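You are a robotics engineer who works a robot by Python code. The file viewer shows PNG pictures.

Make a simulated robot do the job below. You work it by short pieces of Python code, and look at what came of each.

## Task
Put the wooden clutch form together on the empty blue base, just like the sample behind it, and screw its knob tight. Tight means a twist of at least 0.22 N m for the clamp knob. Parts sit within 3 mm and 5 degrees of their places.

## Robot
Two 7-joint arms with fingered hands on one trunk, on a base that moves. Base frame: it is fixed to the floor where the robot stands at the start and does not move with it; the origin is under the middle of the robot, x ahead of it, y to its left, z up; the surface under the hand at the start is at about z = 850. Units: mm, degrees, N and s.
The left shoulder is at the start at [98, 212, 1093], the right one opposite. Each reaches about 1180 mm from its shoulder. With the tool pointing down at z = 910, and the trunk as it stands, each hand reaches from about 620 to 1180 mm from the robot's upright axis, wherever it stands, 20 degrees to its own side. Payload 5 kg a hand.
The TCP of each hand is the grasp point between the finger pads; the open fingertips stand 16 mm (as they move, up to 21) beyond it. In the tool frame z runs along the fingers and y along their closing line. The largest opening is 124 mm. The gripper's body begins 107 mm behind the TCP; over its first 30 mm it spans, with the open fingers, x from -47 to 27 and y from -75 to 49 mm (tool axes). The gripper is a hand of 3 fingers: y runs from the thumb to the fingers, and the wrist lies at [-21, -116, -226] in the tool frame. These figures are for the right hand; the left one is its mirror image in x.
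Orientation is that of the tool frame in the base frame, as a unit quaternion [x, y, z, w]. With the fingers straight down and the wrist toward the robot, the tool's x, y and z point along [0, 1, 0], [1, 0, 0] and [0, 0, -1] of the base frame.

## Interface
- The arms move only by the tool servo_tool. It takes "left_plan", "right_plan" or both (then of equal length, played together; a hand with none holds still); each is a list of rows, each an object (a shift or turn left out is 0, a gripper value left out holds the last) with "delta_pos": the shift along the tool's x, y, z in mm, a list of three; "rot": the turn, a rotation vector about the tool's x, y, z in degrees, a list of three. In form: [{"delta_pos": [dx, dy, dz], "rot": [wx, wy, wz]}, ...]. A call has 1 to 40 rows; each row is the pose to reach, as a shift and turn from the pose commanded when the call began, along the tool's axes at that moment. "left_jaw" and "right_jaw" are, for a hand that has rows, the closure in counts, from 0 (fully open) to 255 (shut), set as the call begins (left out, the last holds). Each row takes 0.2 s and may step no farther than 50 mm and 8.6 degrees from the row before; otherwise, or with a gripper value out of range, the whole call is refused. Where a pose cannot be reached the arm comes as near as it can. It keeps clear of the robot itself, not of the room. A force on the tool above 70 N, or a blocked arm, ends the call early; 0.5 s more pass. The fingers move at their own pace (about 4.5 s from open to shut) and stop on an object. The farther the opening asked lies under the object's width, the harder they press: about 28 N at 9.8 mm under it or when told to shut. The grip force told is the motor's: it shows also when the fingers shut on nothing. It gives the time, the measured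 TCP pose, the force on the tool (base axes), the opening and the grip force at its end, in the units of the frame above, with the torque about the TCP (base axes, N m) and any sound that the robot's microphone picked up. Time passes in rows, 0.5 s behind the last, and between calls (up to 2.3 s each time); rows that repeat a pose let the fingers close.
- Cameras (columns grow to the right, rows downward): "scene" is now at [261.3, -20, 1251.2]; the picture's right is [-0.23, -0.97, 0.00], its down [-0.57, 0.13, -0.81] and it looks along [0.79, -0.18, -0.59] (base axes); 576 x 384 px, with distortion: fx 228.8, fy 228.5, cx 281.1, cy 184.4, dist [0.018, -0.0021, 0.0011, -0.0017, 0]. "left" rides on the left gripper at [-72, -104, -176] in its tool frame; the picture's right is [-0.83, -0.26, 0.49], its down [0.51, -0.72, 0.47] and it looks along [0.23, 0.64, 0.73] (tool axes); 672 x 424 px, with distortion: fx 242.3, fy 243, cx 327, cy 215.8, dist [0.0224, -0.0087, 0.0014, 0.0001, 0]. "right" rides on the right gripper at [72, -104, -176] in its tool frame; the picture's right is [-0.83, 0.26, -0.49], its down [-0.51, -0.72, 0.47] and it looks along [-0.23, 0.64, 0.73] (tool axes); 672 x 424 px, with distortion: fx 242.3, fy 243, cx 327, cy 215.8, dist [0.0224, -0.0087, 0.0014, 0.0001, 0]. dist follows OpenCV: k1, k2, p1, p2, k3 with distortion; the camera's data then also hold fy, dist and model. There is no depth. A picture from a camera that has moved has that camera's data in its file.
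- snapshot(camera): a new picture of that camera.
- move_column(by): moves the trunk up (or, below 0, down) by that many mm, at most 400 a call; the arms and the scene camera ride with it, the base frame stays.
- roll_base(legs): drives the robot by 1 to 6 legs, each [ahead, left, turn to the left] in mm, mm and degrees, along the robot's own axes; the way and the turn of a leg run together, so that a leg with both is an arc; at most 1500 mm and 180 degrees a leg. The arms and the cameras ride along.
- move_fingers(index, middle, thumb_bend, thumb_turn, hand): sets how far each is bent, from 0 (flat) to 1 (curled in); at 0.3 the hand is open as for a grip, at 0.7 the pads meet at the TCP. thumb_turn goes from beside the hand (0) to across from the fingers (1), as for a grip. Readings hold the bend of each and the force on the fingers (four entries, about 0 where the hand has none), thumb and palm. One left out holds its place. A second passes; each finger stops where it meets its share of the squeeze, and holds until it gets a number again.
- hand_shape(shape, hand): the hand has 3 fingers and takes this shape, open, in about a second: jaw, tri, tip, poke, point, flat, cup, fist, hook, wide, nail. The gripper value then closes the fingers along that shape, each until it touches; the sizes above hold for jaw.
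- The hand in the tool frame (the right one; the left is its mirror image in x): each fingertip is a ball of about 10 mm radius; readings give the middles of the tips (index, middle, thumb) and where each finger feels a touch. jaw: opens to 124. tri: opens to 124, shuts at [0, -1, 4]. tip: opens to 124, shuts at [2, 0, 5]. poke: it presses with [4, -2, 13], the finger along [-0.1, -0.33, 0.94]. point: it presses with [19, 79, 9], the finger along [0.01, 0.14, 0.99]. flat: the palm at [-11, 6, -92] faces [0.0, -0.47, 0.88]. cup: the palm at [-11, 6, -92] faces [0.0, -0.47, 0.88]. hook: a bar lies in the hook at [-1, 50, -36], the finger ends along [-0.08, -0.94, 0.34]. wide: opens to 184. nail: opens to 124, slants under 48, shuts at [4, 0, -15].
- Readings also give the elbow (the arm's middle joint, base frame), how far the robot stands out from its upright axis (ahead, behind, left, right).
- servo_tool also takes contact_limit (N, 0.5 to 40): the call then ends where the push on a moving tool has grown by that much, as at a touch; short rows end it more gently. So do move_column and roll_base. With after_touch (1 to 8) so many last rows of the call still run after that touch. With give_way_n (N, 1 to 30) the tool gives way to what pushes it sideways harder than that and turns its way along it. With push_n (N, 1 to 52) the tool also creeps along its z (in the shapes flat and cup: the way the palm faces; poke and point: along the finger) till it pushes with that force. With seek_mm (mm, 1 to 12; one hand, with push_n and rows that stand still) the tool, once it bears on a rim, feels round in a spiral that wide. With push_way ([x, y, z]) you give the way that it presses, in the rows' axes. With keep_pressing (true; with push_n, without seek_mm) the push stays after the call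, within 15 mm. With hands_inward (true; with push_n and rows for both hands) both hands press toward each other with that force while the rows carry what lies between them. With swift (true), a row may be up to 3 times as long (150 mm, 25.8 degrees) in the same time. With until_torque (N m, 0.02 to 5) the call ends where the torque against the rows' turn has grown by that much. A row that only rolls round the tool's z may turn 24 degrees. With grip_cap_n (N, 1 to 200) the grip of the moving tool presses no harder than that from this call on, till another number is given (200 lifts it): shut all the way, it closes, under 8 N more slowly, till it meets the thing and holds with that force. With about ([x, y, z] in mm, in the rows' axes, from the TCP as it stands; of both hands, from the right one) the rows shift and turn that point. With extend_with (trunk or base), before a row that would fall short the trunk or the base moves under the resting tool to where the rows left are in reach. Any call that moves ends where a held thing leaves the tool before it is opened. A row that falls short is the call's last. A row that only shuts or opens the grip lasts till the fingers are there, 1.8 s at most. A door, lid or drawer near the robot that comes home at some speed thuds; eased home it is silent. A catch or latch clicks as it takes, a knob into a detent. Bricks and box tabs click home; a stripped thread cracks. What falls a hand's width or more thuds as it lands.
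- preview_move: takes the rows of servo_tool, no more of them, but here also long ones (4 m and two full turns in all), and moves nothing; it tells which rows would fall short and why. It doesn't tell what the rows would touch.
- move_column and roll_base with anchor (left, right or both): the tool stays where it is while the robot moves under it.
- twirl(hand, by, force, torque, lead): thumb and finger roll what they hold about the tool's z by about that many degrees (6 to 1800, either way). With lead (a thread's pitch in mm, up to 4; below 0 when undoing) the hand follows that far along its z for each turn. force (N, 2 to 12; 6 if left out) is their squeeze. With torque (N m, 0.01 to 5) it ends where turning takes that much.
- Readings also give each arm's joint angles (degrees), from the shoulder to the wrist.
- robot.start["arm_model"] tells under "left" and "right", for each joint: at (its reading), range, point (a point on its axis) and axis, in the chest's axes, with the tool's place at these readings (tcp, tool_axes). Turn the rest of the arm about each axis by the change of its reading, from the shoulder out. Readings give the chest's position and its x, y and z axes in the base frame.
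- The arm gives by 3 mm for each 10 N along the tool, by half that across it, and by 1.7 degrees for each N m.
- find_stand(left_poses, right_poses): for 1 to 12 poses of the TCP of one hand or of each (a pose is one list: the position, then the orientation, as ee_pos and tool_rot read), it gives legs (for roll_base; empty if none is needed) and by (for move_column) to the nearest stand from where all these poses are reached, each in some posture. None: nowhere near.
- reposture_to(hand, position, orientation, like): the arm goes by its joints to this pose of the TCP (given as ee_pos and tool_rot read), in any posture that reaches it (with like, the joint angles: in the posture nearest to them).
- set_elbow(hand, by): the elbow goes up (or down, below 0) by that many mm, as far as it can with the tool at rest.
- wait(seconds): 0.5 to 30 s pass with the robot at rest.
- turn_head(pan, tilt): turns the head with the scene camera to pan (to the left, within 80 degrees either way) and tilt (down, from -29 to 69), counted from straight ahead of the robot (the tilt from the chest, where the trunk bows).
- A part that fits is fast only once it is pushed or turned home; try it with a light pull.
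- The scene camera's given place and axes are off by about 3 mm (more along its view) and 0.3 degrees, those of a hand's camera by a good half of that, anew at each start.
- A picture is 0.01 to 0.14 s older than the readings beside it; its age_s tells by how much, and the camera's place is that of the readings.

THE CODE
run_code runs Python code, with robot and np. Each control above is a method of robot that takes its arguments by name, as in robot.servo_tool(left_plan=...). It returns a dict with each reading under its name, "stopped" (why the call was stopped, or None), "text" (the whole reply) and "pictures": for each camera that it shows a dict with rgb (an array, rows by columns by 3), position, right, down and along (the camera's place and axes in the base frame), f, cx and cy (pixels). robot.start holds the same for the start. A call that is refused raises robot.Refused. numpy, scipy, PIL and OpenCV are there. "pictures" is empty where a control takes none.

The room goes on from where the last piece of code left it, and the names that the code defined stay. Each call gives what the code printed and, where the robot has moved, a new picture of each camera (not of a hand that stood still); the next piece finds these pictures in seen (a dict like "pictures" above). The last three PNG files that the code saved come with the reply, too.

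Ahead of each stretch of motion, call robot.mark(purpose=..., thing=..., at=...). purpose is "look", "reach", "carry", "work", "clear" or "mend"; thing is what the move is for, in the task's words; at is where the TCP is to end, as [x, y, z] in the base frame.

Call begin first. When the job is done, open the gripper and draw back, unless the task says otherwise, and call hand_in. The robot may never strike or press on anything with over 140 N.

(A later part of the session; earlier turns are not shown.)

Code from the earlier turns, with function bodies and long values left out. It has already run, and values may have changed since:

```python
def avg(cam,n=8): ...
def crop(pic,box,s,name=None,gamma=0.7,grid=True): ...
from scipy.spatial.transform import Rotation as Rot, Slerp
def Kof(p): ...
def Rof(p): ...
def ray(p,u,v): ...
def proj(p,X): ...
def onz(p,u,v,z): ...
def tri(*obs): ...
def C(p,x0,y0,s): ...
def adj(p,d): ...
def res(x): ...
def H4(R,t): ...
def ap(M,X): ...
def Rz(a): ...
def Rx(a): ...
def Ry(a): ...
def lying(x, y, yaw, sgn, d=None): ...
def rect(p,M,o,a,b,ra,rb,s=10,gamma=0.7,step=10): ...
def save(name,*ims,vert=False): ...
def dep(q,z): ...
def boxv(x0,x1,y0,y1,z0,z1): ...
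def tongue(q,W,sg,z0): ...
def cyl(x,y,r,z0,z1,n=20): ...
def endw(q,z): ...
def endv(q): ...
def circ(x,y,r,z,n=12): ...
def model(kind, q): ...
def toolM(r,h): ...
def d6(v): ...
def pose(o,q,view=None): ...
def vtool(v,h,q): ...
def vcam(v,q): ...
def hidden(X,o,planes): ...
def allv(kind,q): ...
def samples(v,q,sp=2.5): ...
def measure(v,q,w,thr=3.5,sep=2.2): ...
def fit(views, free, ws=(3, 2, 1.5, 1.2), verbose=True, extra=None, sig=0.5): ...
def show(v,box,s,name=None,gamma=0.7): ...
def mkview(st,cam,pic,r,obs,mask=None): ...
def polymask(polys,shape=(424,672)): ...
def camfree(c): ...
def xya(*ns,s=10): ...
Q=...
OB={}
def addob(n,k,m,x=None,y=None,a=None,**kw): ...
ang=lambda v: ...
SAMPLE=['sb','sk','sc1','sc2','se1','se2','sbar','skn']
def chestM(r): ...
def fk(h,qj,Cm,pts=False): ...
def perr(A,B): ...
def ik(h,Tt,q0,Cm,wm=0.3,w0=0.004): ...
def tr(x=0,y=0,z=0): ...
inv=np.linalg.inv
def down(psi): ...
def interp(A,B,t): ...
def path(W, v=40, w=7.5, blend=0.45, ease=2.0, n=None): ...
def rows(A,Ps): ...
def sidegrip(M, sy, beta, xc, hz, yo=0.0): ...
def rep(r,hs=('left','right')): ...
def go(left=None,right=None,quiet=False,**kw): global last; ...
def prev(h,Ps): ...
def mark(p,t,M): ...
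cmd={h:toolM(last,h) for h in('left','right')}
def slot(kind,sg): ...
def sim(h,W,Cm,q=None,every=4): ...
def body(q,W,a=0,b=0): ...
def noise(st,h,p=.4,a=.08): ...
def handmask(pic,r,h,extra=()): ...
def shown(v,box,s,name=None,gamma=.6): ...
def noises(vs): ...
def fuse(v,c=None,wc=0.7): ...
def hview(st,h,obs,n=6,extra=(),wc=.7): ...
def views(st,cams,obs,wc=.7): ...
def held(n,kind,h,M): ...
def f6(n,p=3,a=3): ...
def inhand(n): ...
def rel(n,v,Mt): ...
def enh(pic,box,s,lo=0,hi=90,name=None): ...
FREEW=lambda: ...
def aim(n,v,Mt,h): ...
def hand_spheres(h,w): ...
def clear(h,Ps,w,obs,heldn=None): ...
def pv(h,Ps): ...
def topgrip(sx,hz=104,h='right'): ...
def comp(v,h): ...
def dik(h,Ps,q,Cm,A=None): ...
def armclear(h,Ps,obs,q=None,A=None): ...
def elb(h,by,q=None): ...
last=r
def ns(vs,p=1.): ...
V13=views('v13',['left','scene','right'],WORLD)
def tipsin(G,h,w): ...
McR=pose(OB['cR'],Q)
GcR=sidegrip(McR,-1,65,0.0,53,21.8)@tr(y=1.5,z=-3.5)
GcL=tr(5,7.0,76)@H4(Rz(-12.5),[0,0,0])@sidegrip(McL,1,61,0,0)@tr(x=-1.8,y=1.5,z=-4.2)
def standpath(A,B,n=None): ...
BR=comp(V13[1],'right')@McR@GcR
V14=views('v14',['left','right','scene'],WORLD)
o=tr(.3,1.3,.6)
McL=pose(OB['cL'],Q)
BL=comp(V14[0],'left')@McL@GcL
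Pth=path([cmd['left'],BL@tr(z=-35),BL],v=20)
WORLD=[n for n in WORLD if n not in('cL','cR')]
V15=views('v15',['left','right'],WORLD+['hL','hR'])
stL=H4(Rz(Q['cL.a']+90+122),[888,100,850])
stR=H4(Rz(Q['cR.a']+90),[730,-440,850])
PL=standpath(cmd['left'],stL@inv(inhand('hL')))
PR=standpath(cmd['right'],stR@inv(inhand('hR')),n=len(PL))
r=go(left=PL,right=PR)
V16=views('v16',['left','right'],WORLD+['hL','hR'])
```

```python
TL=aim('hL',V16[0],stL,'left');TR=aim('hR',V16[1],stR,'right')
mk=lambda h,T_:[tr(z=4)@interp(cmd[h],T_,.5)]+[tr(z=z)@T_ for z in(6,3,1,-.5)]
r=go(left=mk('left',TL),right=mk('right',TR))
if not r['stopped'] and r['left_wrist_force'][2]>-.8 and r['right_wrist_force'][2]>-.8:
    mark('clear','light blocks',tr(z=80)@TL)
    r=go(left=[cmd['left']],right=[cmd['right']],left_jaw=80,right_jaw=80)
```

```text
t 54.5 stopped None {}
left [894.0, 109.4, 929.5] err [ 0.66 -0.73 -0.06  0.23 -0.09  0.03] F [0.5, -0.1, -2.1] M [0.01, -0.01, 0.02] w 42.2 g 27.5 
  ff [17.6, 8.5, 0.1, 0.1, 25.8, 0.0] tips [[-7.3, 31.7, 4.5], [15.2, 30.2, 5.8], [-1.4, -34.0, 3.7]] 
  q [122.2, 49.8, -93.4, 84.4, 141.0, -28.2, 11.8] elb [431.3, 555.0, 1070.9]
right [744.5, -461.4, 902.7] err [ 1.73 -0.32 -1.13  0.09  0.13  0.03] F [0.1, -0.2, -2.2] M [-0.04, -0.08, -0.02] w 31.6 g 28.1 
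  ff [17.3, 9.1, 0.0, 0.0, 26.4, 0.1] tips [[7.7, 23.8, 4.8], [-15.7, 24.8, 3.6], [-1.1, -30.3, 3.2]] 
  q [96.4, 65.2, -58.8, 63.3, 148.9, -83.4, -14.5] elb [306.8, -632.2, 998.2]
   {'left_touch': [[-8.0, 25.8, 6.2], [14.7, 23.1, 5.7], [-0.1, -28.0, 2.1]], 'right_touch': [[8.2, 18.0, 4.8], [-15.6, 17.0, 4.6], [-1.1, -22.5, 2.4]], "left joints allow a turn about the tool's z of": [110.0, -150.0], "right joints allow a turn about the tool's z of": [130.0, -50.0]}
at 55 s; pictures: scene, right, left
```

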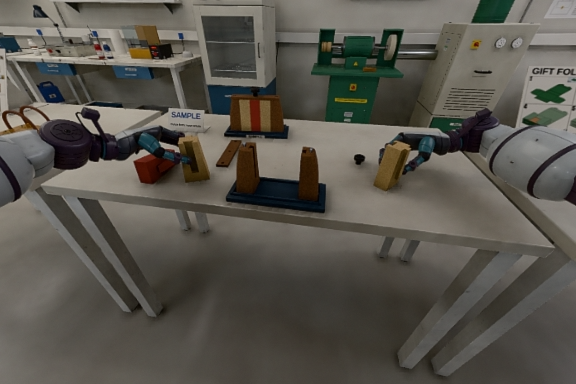

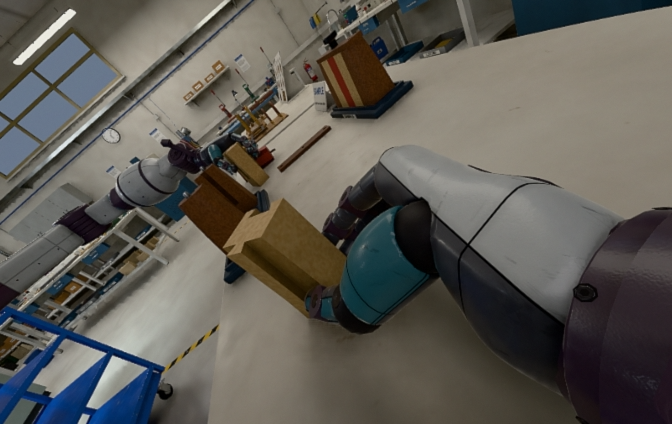

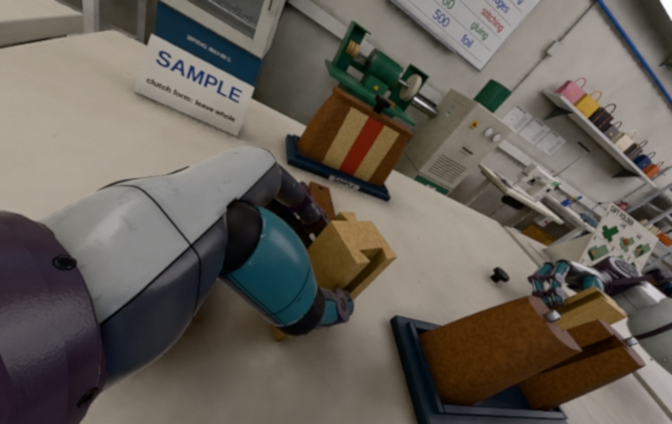

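```python
r=go(left=[tr(z=-1.3)@cmd['left']],right=[tr(z=-1.3)@cmd['right']])
if not r['stopped'] and r['left_wrist_force'][2]>-.9 and r['right_wrist_force'][2]>-.9:
    mark('clear','light blocks',tr(z=80)@TL)
    r=go(left=[cmd['left']],right=[cmd['right']],left_jaw=80,right_jaw=80)
```

```text
t 54.9 stopped None {}
left [894.0, 109.3, 929.3] err [ 0.66 -0.83  1.04  0.23 -0.09  0.03] F [0.4, -0.3, 1.5] M [0.0, -0.02, 0.02] w 42.3 g 28.6 
  ff [17.5, 8.5, 0.1, 0.0, 25.4, 0.0] tips [[-7.3, 31.7, 4.5], [15.2, 30.2, 5.8], [-1.4, -34.0, 3.7]] 
  q [122.1, 49.8, -93.3, 84.4, 141.0, -28.2, 11.8] elb [431.3, 555.0, 1070.9]
right [743.2, -461.3, 903.5] err [ 0.43 -0.22  0.97  0.09  0.13  0.03] F [0.3, -0.3, 1.8] M [-0.02, -0.03, 0.0] w 31.6 g 28.0 
  ff [17.7, 9.6, 0.1, 0.0, 26.2, 0.1] tips [[7.7, 23.8, 4.8], [-15.7, 24.8, 3.6], [-1.1, -30.3, 3.2]] 
  q [96.2, 65.2, -58.7, 63.5, 149.0, -83.3, -14.6] elb [305.8, -633.3, 996.7]
   {'left_touch': [[-8.2, 26.1, 6.0], [14.7, 22.6, 6.0], [-0.4, -27.4, 2.7]], 'right_touch': [[8.0, 18.2, 5.4], [-15.8, 17.5, 4.4], [-1.2, -22.3, 3.2]], "left joints allow a turn about the tool's z of": [110.0, -150.0], "right joints allow a turn about the tool's z of": [130.0, -50.0]}
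t 56.7 stopped None {}
left [893.9, 108.7, 927.7] err [ 0.56 -1.43 -0.56  0.23 -0.09  0.03] F [-0.7, 0.1, 0.0] M [-0.02, -0.05, -0.06] w 86.2 g 0.1 
  ff [0.0, 0.0, 0.0, 0.0, 0.1, 0.0] tips [[-8.1, 51.8, 4.7], [15.8, 52.5, 5.5], [0.1, -54.8, 4.4]] 
  q [122.0, 49.8, -93.3, 84.4, 141.0, -28.1, 11.7] elb [435.5, 555.0, 1070.1]
right [743.2, -461.0, 901.6] err [ 0.43  0.08 -0.93  0.09  0.13  0.03] F [-0.4, 0.4, -0.8] M [-0.01, 0.02, -0.01] w 86.1 g 0.1 
  ff [0.0, 0.0, 0.0, 0.0, 0.0, 0.0] tips [[7.9, 52.1, 5.1], [-15.6, 51.0, 4.7], [0.9, -52.7, 4.6]] 
  q [96.2, 65.2, -58.7, 63.4, 149.0, -83.3, -14.6] elb [305.8, -633.3, 996.7]
   {'left_mean force': [0.24, -0.05, 0.45], 'right_mean force': [0.37, -0.2, 0.72], "left joints allow a turn about the tool's z of": [110.0, -150.0], "right joints allow a turn about the tool's z of": [130.0, -50.0]}
at 57 s; pictures: scene, right, left
```

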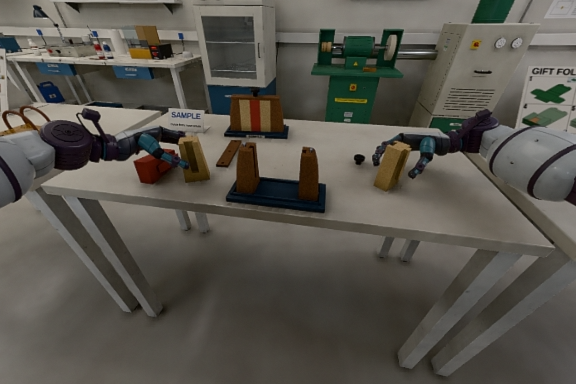

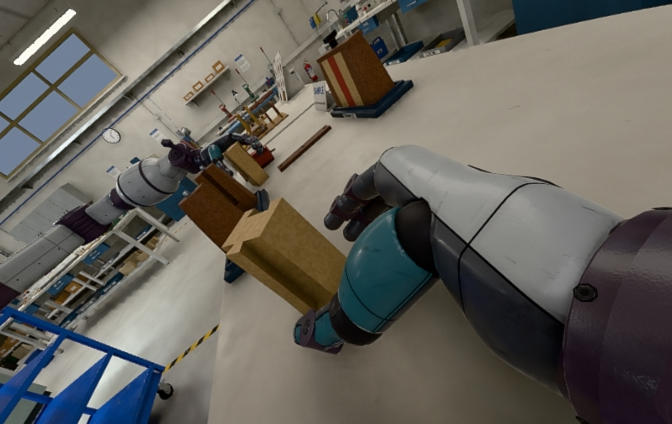

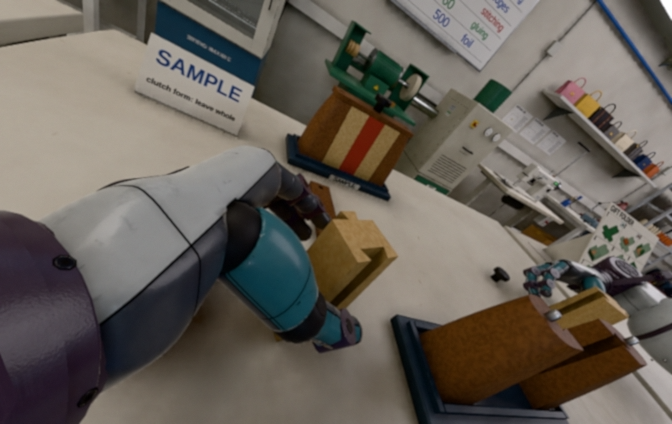

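```python
addob('sL','cheek','flat',888,100,Q['cL.a']+212);addob('sR','cheek','flat',730,-440,Q['cR.a']+90);WORLD+=['sL','sR']
V17=views('v17',['left','right'],WORLD);V17[0]['skip']=['sR']
fit(V17,{**xya('sL','sR',s=2),**xya('E1','E2',s=.5),**ns(V17)},verbose=False);print([round(Q[n+'.'+k],2) for n in('sL','sR','E1','E2') for k in 'xya'])
G2={'left':topgrip(1,98,'left'),'right':topgrip(-1,98,'right')};PP={}
for h,n,v in(('left','sL',V17[0]),('right','sR',V17[1])):
    print(tipsin(G2[h],h,53),comp(v,h)[:3,3])
    B=comp(v,h)@pose(OB[n],Q)@G2[h];m=interp(cmd[h],B,.55);m[:3,3]=B[:3,3]+[0,0,42]
    PP[h]=path([cmd[h],m,tr(z=25)@interp(cmd[h],B,1),B],v=25,n=19);clear(h,PP[h],86,WORLD);armclear(h,PP[h],WORLD);pv(h,PP[h])
    print(max(np.linalg.norm(perr(a,b)[3:]) for a,b in zip(PP[h],PP[h][1:])))
```

```text
v17 left read-cmd [ 0.26 -0.93 -0.39] rot [0.2  0.   0.03]
v17 right read-cmd [-0.22 -0.55 -0.42] rot [ 0.1   0.2  -0.02]
[887.5, 100.49, 361.71, 728.54, -441.02, 208.27, 0.87, -0.26, 0.25, -0.27, -0.0, 0.42]
[[-11.  -36.2  97.9]
 [ 11.7 -36.2  97.7]
 [ -2.7  36.8  99.1]] [-0.65  1.16  0.28]
left 19 {'key': (18.5, 'row', 0, 's', 11), 'sL': (2.0, 'row', 5, 's', 2), 'table': 53.9}
 arm {'key': (51, 'row', 2, 'at', 0)} lowest 962 q [131.  32. -89.  67. 123. -74. -57.] margin [ 38.  55.  54.  60.  23.  40. 115.] elb [ 519.  437. 1132.]
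every row is in reach
5.983656788866286
[[-11.   36.2  97.7]
 [ 12.   36.2  97.8]
 [ -3.  -36.8  99.2]] [ 0.92  0.44 -0.17]
right 19 {'knob': (29.5, 'row', 0, 's', 1), 'sR': (-0.3, 'row', 7, 's', 16), 'table': 27.1}
 arm {'sR': (59, 'row', 3, 'at', 0)} lowest 911 q [ 121.   65.  -74.  111.   55. -110.   97.] margin [47. 66. 73. 33. 16.  4. 75.] elb [ 332. -632. 1085.]
every row is in reach
6.658854993866611
at 57 s; pictures: scene
```

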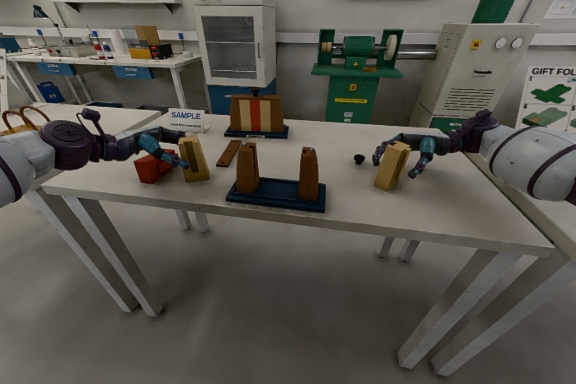

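```python
for h,n,v,sg in(('left','sL',V17[0],-1),('right','sR',V17[1],1)):
    B=comp(v,h)@pose(OB[n],Q)@G2[h];A=cmd[h]
    U=H4(down(ang(A[:3,1])),B[:3,3]+[0,0,48]);m=interp(A,U,.6);m[:3,3]=U[:3,3]
    PP[h]=path([A,m,tr(z=35)@interp(m,B,.9),B],v=25,n=21,blend=.4);clear(h,PP[h],86,WORLD);q=armclear(h,PP[h],WORLD);pv(h,PP[h])
    print(max(np.linalg.norm(perr(a,b)[3:]) for a,b in zip(PP[h],PP[h][1:])))
    Ts=slot('cheek',sg)@G2[h];more=path([B,tr(z=145)@B,tr(z=145)@Ts,Ts]);armclear(h,more,['E1','E2']+SAMPLE,q,B);pv(h,PP[h]+more)
```

```text
left 21 {'key': (18.3, 'row', 0, 's', 11), 'sL': (6.9, 'row', 14, 's', 8), 'table': 54.0}
 arm {} lowest 968 q [135.  32. -96.  67. 129. -70. -59.] margin [ 18.  55.  28.  54.  25.  45. 113.] elb [ 516.  436. 1158.]
every row is in reach
6.131405908141579
 arm {} lowest 1102 q [ 165.   18. -127.  104.   86.  -41.   66.] margin [  1.  41.  20.  40.  33.  38. 106.] elb [ 471.  334. 1368.]
every row is in reach
right 21 {'knob': (29.1, 'row', 1, 's', 9), 'sR': (8.1, 'row', 4, 's', 21), 'table': 27.9}
 arm {} lowest 914 q [ 120.   65.  -72.  111.   55. -110.   96.] margin [48. 70. 75. 33. 16.  5. 76.] elb [ 332. -631. 1081.]
every row is in reach
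6.8353321109974905
 arm {} lowest 1021 q [ 128.   46.  -80.  117.   60. -101.   88.] margin [32. 67. 67. 27. 96.  0. 76.] elb [ 456. -531. 1115.]
every row is in reach
at 57 s; pictures: scene
```

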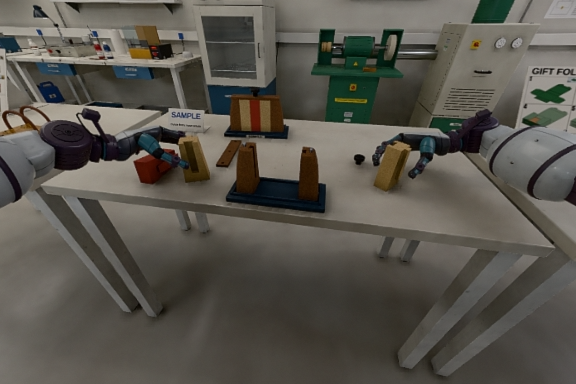

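```python
mark('reach','light blocks of the clutch form',PP['left'][-1])
r=go(left=PP['left'],right=PP['right'],left_jaw=70,right_jaw=70)
V18=views('v18',['left','right'],WORLD);V18[0]['skip']=['sR'];V18[1]['skip']=['sL']
fit(V18,{**xya('sL','sR',s=2),**xya('E1','E2',s=.5),**ns(V18)},verbose=False);print([round(Q[n+'.'+k],2) for n in('sL','sR','E1','E2') for k in 'xya'])
for h,n,v in(('left','sL',V18[0]),('right','sR',V18[1])): print(ap(inv(pose(OB[n],Q))@vtool(v,h,Q),last[h+'_fingertips']))
```

```text
t 61.4 stopped None {}
left [883.3, 98.4, 952.8] err [-0.59 -1.96 -0.13 -0.23  0.23 -0.1 ] F [-0.5, 1.1, 0.3] M [0.01, 0.02, 0.0] w 90.6 g 0.1 
  ff [0.0, 0.0, 0.0, 0.1, 0.0, 0.0] tips [[-8.5, 54.8, 4.6], [16.4, 54.8, 5.1], [0.2, -56.2, 3.5]] 
  q [133.9, 32.1, -93.4, 66.6, 126.7, -72.2, -57.8] elb [519.0, 436.8, 1147.4]
right [732.1, -440.1, 952.4] err [-0.57  0.12 -0.09 -0.19 -0.17  0.08] F [0.8, 0.9, -0.1] M [0.03, 0.0, -0.04] w 90.4 g 0.0 
  ff [0.0, 0.1, 0.0, 0.0, 0.1, 0.0] tips [[7.4, 53.7, 4.9], [-15.9, 54.2, 5.6], [-0.1, -56.2, 4.5]] 
  q [120.1, 64.8, -72.2, 110.6, 54.1, -110.4, 96.1] elb [330.1, -631.0, 1079.8]
   {"left joints allow a turn about the tool's z of": [60.0, -230.0], "right joints allow a turn about the tool's z of": [90.0, -250.0]}
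v18 left read-cmd [-0.53 -1.35  0.08] rot [-0.12  0.14 -0.  ]
v18 right read-cmd [ 0.44  0.47 -0.21] rot [-0.1  -0.25  0.  ]
[887.34, 100.7, 361.73, 728.59, -441.35, 208.3, 0.71, -0.41, 0.33, -0.35, -0.15, 0.5]
[[-12.74 -56.42  99.36]
 [ 12.16 -56.49  98.79]
 [ -3.72  54.56 100.24]]
[[-12.68  54.06  97.46]
 [ 10.62  54.56  96.71]
 [ -5.2  -55.84  97.51]]
at 61 s; pictures: scene, right, left
```

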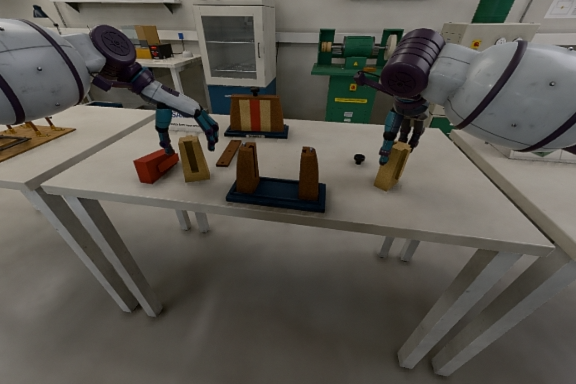

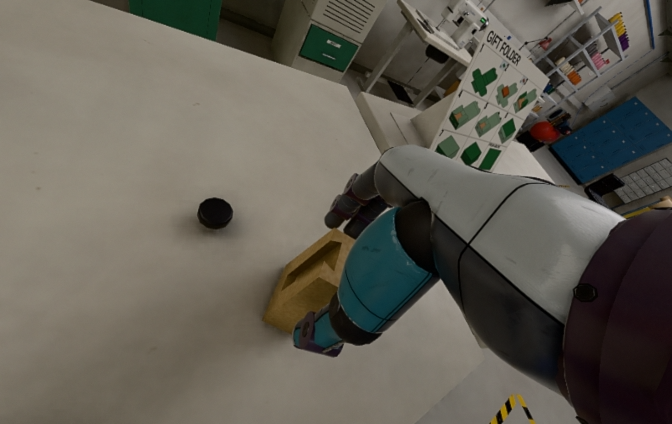

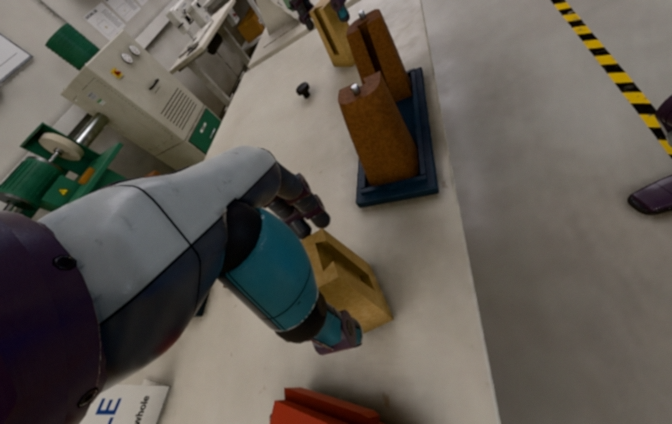

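```python
r=go(left=[cmd['left']],right=[cmd['right']],left_jaw=255,right_jaw=255)
held('gL','cheek','left',inv(vtool(V18[0],'left',Q))@pose(OB['sL'],Q));held('gR','cheek','right',inv(vtool(V18[1],'right',Q))@pose(OB['sR'],Q))
WORLD=[n for n in WORLD if n not in('sL','sR')]
V19=views('v19',['left','right'],WORLD+['gL','gR']);V19[0]['skip']=['gR']
fit(V19,{**f6('gL',1.5,1.5),**f6('gR',1.5,1.5),**ns(V19)})
shown(V19[0],(260,200,420,360),6,'a.png');shown(V19[1],(240,200,400,360),6,'b.png');
```

```text
t 64.1 stopped None {}
left [883.4, 98.8, 952.6] err [-0.49 -1.56 -0.33 -0.23  0.23  0.01] F [-0.4, -0.1, 0.2] M [0.0, -0.02, 0.02] w 43.1 g 28.3 
  ff [17.6, 10.2, 0.0, 0.0, 28.3, 0.0] tips [[-9.0, 29.7, 4.8], [16.3, 30.4, 5.0], [-0.9, -36.4, 3.1]] 
  q [133.9, 32.1, -93.4, 66.6, 126.7, -72.1, -57.7] elb [519.7, 438.2, 1151.0]
right [732.1, -439.8, 952.1] err [-0.57  0.42 -0.39 -0.19 -0.17  0.11] F [0.3, -0.3, 0.2] M [0.07, 0.06, 0.01] w 44.9 g 28.2 
  ff [16.7, 8.2, 0.0, 0.0, 25.3, 0.0] tips [[8.4, 31.2, 5.6], [-14.8, 31.6, 5.1], [-0.5, -35.6, 3.1]] 
  q [120.1, 64.8, -72.2, 110.6, 54.1, -110.4, 96.0] elb [332.3, -632.0, 1080.5]
   {'left_mean force': [-0.03, -0.01, 0.0], 'left_touch': [[-8.4, 23.1, 5.1], [16.0, 23.5, 4.7], [-0.7, -28.9, 4.1]], 'right_mean force': [0.03, 0.2, -0.04], 'right_touch': [[8.0, 23.6, 5.3], [-15.2, 24.0, 4.5], [0.7, -28.9, 4.5]], "left joints allow a turn about the tool's z of": [60.0, -230.0], "right joints allow a turn about the tool's z of": [90.0, -250.0]}
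v19 left read-cmd [-0.43 -0.95 -0.17] rot [-0.13  0.16  0.09]
v19 right read-cmd [ 0.46  0.83 -0.52] rot [-0.09 -0.16  0.1 ]
{'v19l:key': (106, 0.12), 'v19l:base': (115, 0.33), 'v19l:knob': (31, 0.19), 'v19l:E1': (83, 0.07), 'v19l:E2': (98, 0.07), 'v19l:gL': (132, 0.09), 'v19r:knob': (39, 0.13), 'v19r:gR': (135, 0.08)}
gL.0 -0.14~0.28; gL.1 -1.22~0.50; gL.2 -0.06~0.89; gL.3 0.01~0.22; gL.4 -0.03~0.14; gL.5 -0.15~0.20; gR.0 -0.10~0.25; gR.1 -1.09~0.43; gR.2 -0.18~0.79; gR.3 0.01~0.19; gR.4 0.25~0.12; gR.5 0.08~0.24; v19.l0 -0.31~0.14; v19.l1 0.65~0.09; v19.l2 -0.61~0.14; v19.l3 0.01~0.04; v19.l4 -0.05~0.05; v19.l5 0.14~0.03; v19.r0 0.95~0.26; v19.r1 -0.97~0.49; v19.r2 0.20~0.77; v19.r3 0.01~0.10; v19.r4 0.01~0.10; v19.r5 -0.03~0.10
at 64 s; pictures: scene, right, left, a.png, b.png
```

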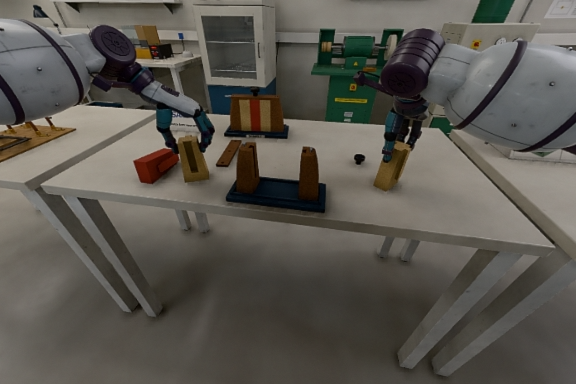

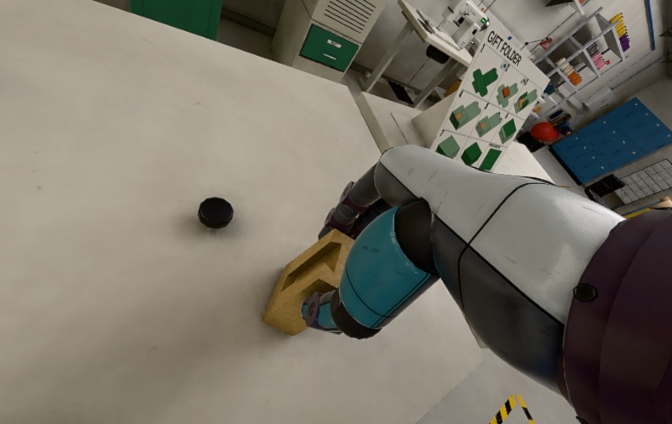

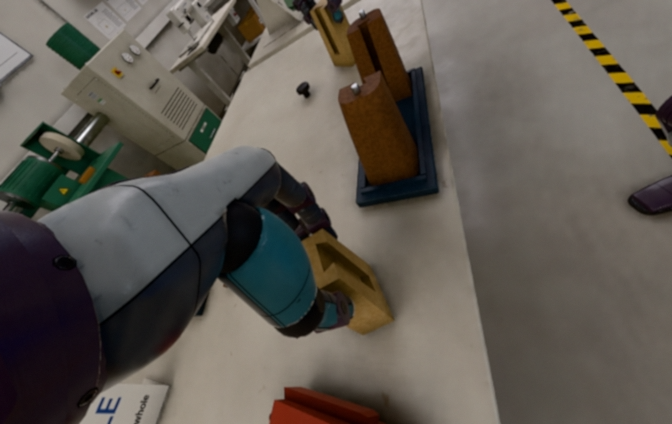

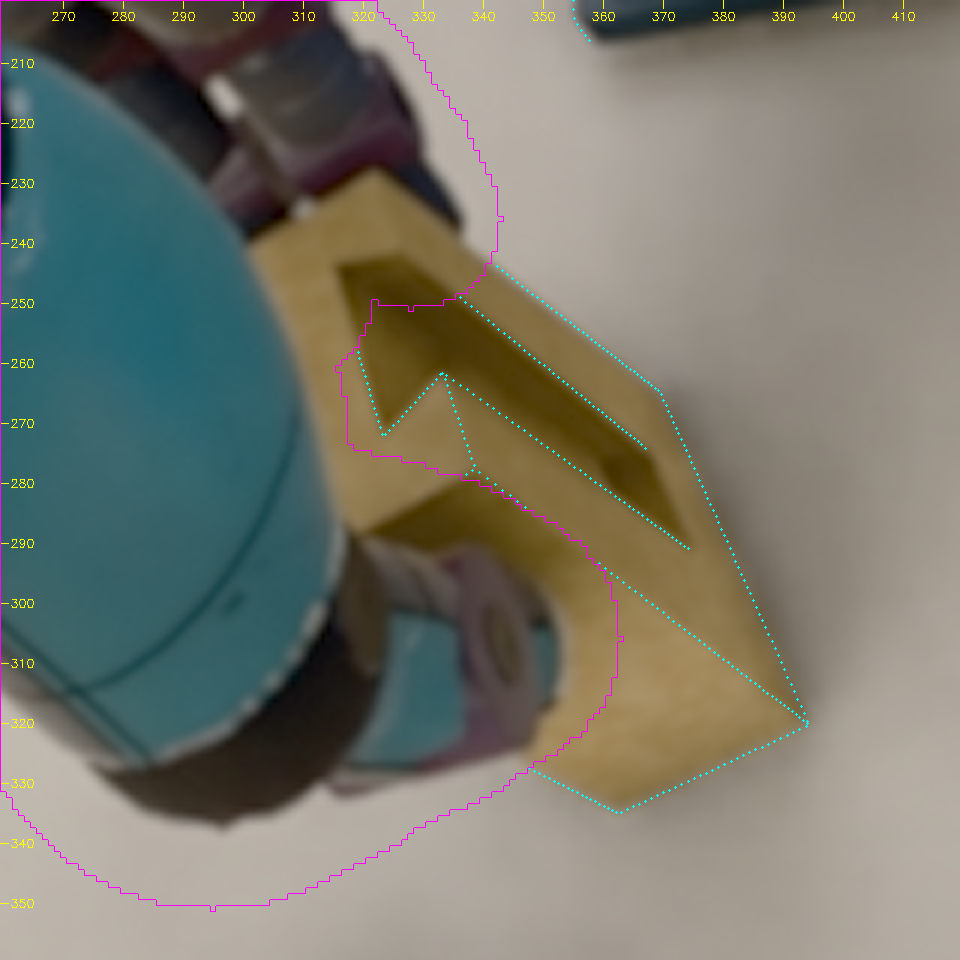

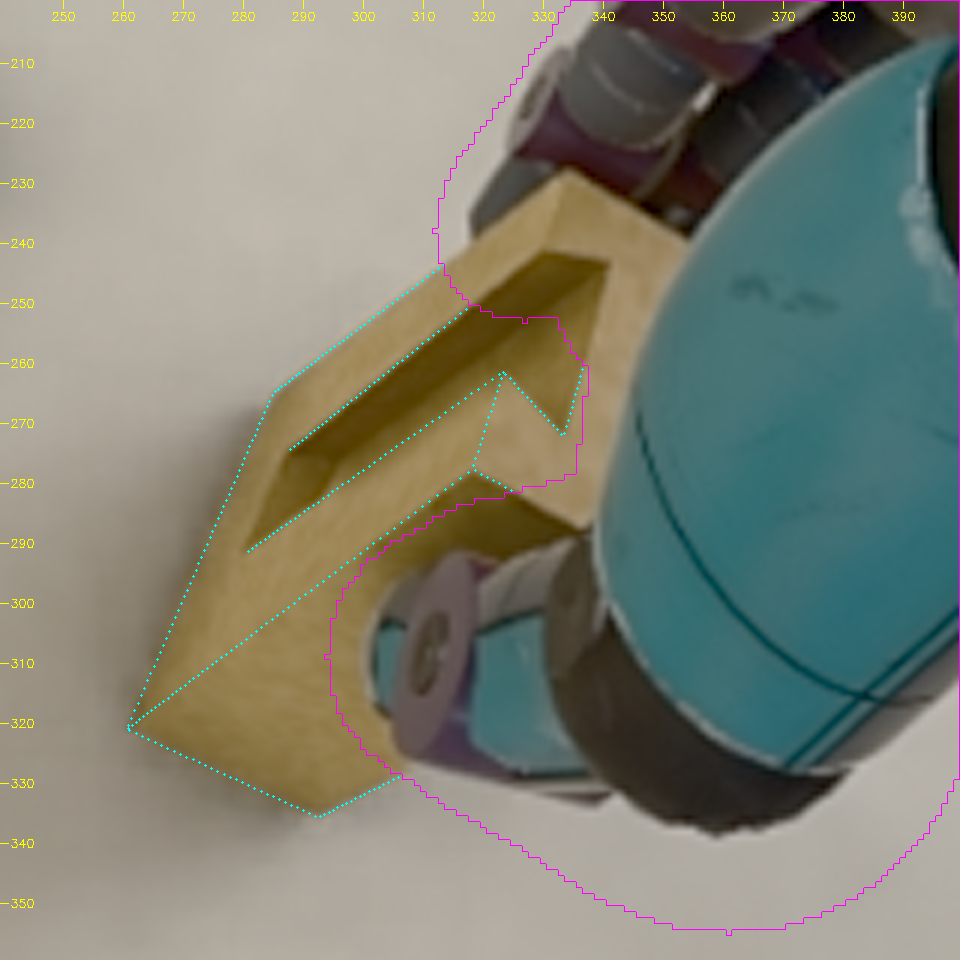

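```python
mTL=polymask([[(0,200),(230,140),(285,145),(340,215),(340,240),(336,237),(322,225),(303,237),(314,265),(319,289),(342,288),(355,300),(356,318),(349,328),(315,334),(297,341),(270,326),(225,280),(110,395),(90,424),(0,424)]])
mTR=np.roll(mTL[:,::-1],-16,1);mTR[200:,650:]=True
def cheekslot(E): return pose(OB[E],Q)@tr(x=-(20+.15))
Ts=cheekslot('E1');Gi=comp(V19[0],'left');A=cmd['left'];ih=inv(inhand('gL'))
Hv=Gi@Ts@tr(x=-6,z=104)@ih
Pth=path([A,tr(z=140)@interp(A,Hv,.12),Gi@Ts@tr(x=-12,z=156)@ih,Hv],v=30,blend=.4)
clear('left',Pth,53,WORLD,'gL');armclear('left',Pth,WORLD);pv('left',Pth+[Ts@ih])
```

```text
left 16 {'bar': (34.6, 'row', 0, 's', 48), 'E1': (0.4, 'row', 15, 's', 50), 'table': 1.5}
 arm {} lowest 1091 q [ 166.   21. -116.   99.   96.  -52.   56.] margin [  2.  44.  31.  45.  37.  41. 115.] elb [ 456.  356. 1376.]
every row is in reach
at 64 s; pictures: scene
```

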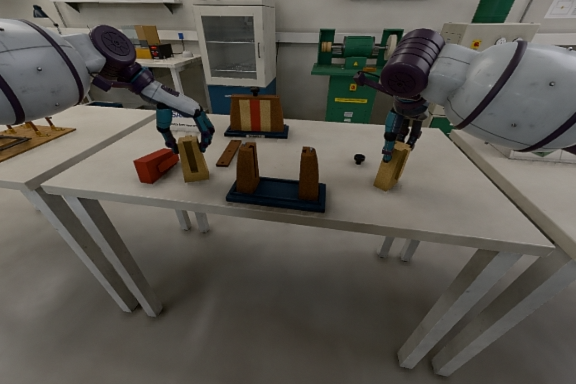

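```python
print(Gi[:3,3])
for p in Pth: 
    E=inv(Ts)@p@inhand('gL');print(E[:3,3],np.degrees(Rot.from_matrix(E[:3,:3]).as_rotvec()))
```

```text
[ 0.42  0.95 -0.56]
[218.31 -40.27  -9.47] [  0.02  -0.19 -64.75]
[214.61 -39.59  12.07] [  0.02  -0.18 -63.66]
[209.66 -38.69  40.77] [  0.01  -0.18 -62.21]
[204.72 -37.79  69.48] [  0.01  -0.18 -60.76]
[197.8  -36.54  97.71] [  0.01  -0.17 -58.75]
[182.89 -33.88 122.34] [  0.01  -0.16 -54.47]
[159.21 -29.67 137.91] [  0.01  -0.14 -47.73]
[133.46 -25.11 142.97] [  0.01  -0.12 -40.44]
[107.61 -20.54 145.21] [  0.01  -0.1  -33.15]
[ 81.68 -15.98 147.46] [  0.01  -0.08 -25.87]
[ 55.68 -11.44 149.71] [  0.    -0.05 -18.58]
[ 29.59  -6.93 151.95] [  0.    -0.03 -11.29]
[  3.48  -2.45 153.87] [ 0.   -0.01 -4.01]
[ -8.31  -0.01 132.39] [ 0. -0. -0.]
[ -5.8   -0.01 110.68] [ 0. -0. -0.]
[ -4.96  -0.01 103.44] [ 0. -0. -0.]
at 64 s; pictures: none, as the robot has not moved
```

```python
mark('carry','left light block of the clutch form',Ts@ih)
r=go(left=Pth)
V20=views('v20',['left','scene'],WORLD+['gL']);V20[0]['mask']=mTL
shown(V20[0],(260,180,560,424),5,'a.png',.5);shown(V20[1],(190,60,350,220),7,'b.png');
```

```text
t 67.8 stopped None {}
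left [765.9, -92.0, 1072.7] err [ 1.35  0.33 -0.33 -0.08  0.01 -0.08] F [-1.0, 0.5, -1.4] M [-0.01, -0.01, 0.02] w 42.8 g 27.8 
  ff [17.8, 9.9, 0.1, 0.0, 28.0, 0.0] tips [[-9.0, 29.7, 4.8], [16.3, 30.4, 5.0], [-0.9, -36.4, 3.1]] 
  q [150.4, 25.5, -95.9, 99.4, 82.9, -68.0, 55.3] elb [507.6, 386.2, 1272.9]
   {'left_touch': [[-9.1, 23.0, 4.6], [16.3, 23.1, 4.8], [-1.4, -28.9, 4.0]], 'right_touch': [[7.9, 23.5, 5.2], [-15.7, 23.8, 4.5], [-0.1, -29.3, 4.3]], "left joints allow a turn about the tool's z of": [160.0, -160.0]}
v20 left read-cmd [ 1.46  0.5  -0.1 ] rot [ 0.04 -0.01 -0.27]
at 68 s; pictures: scene, left, a.png, b.png
```

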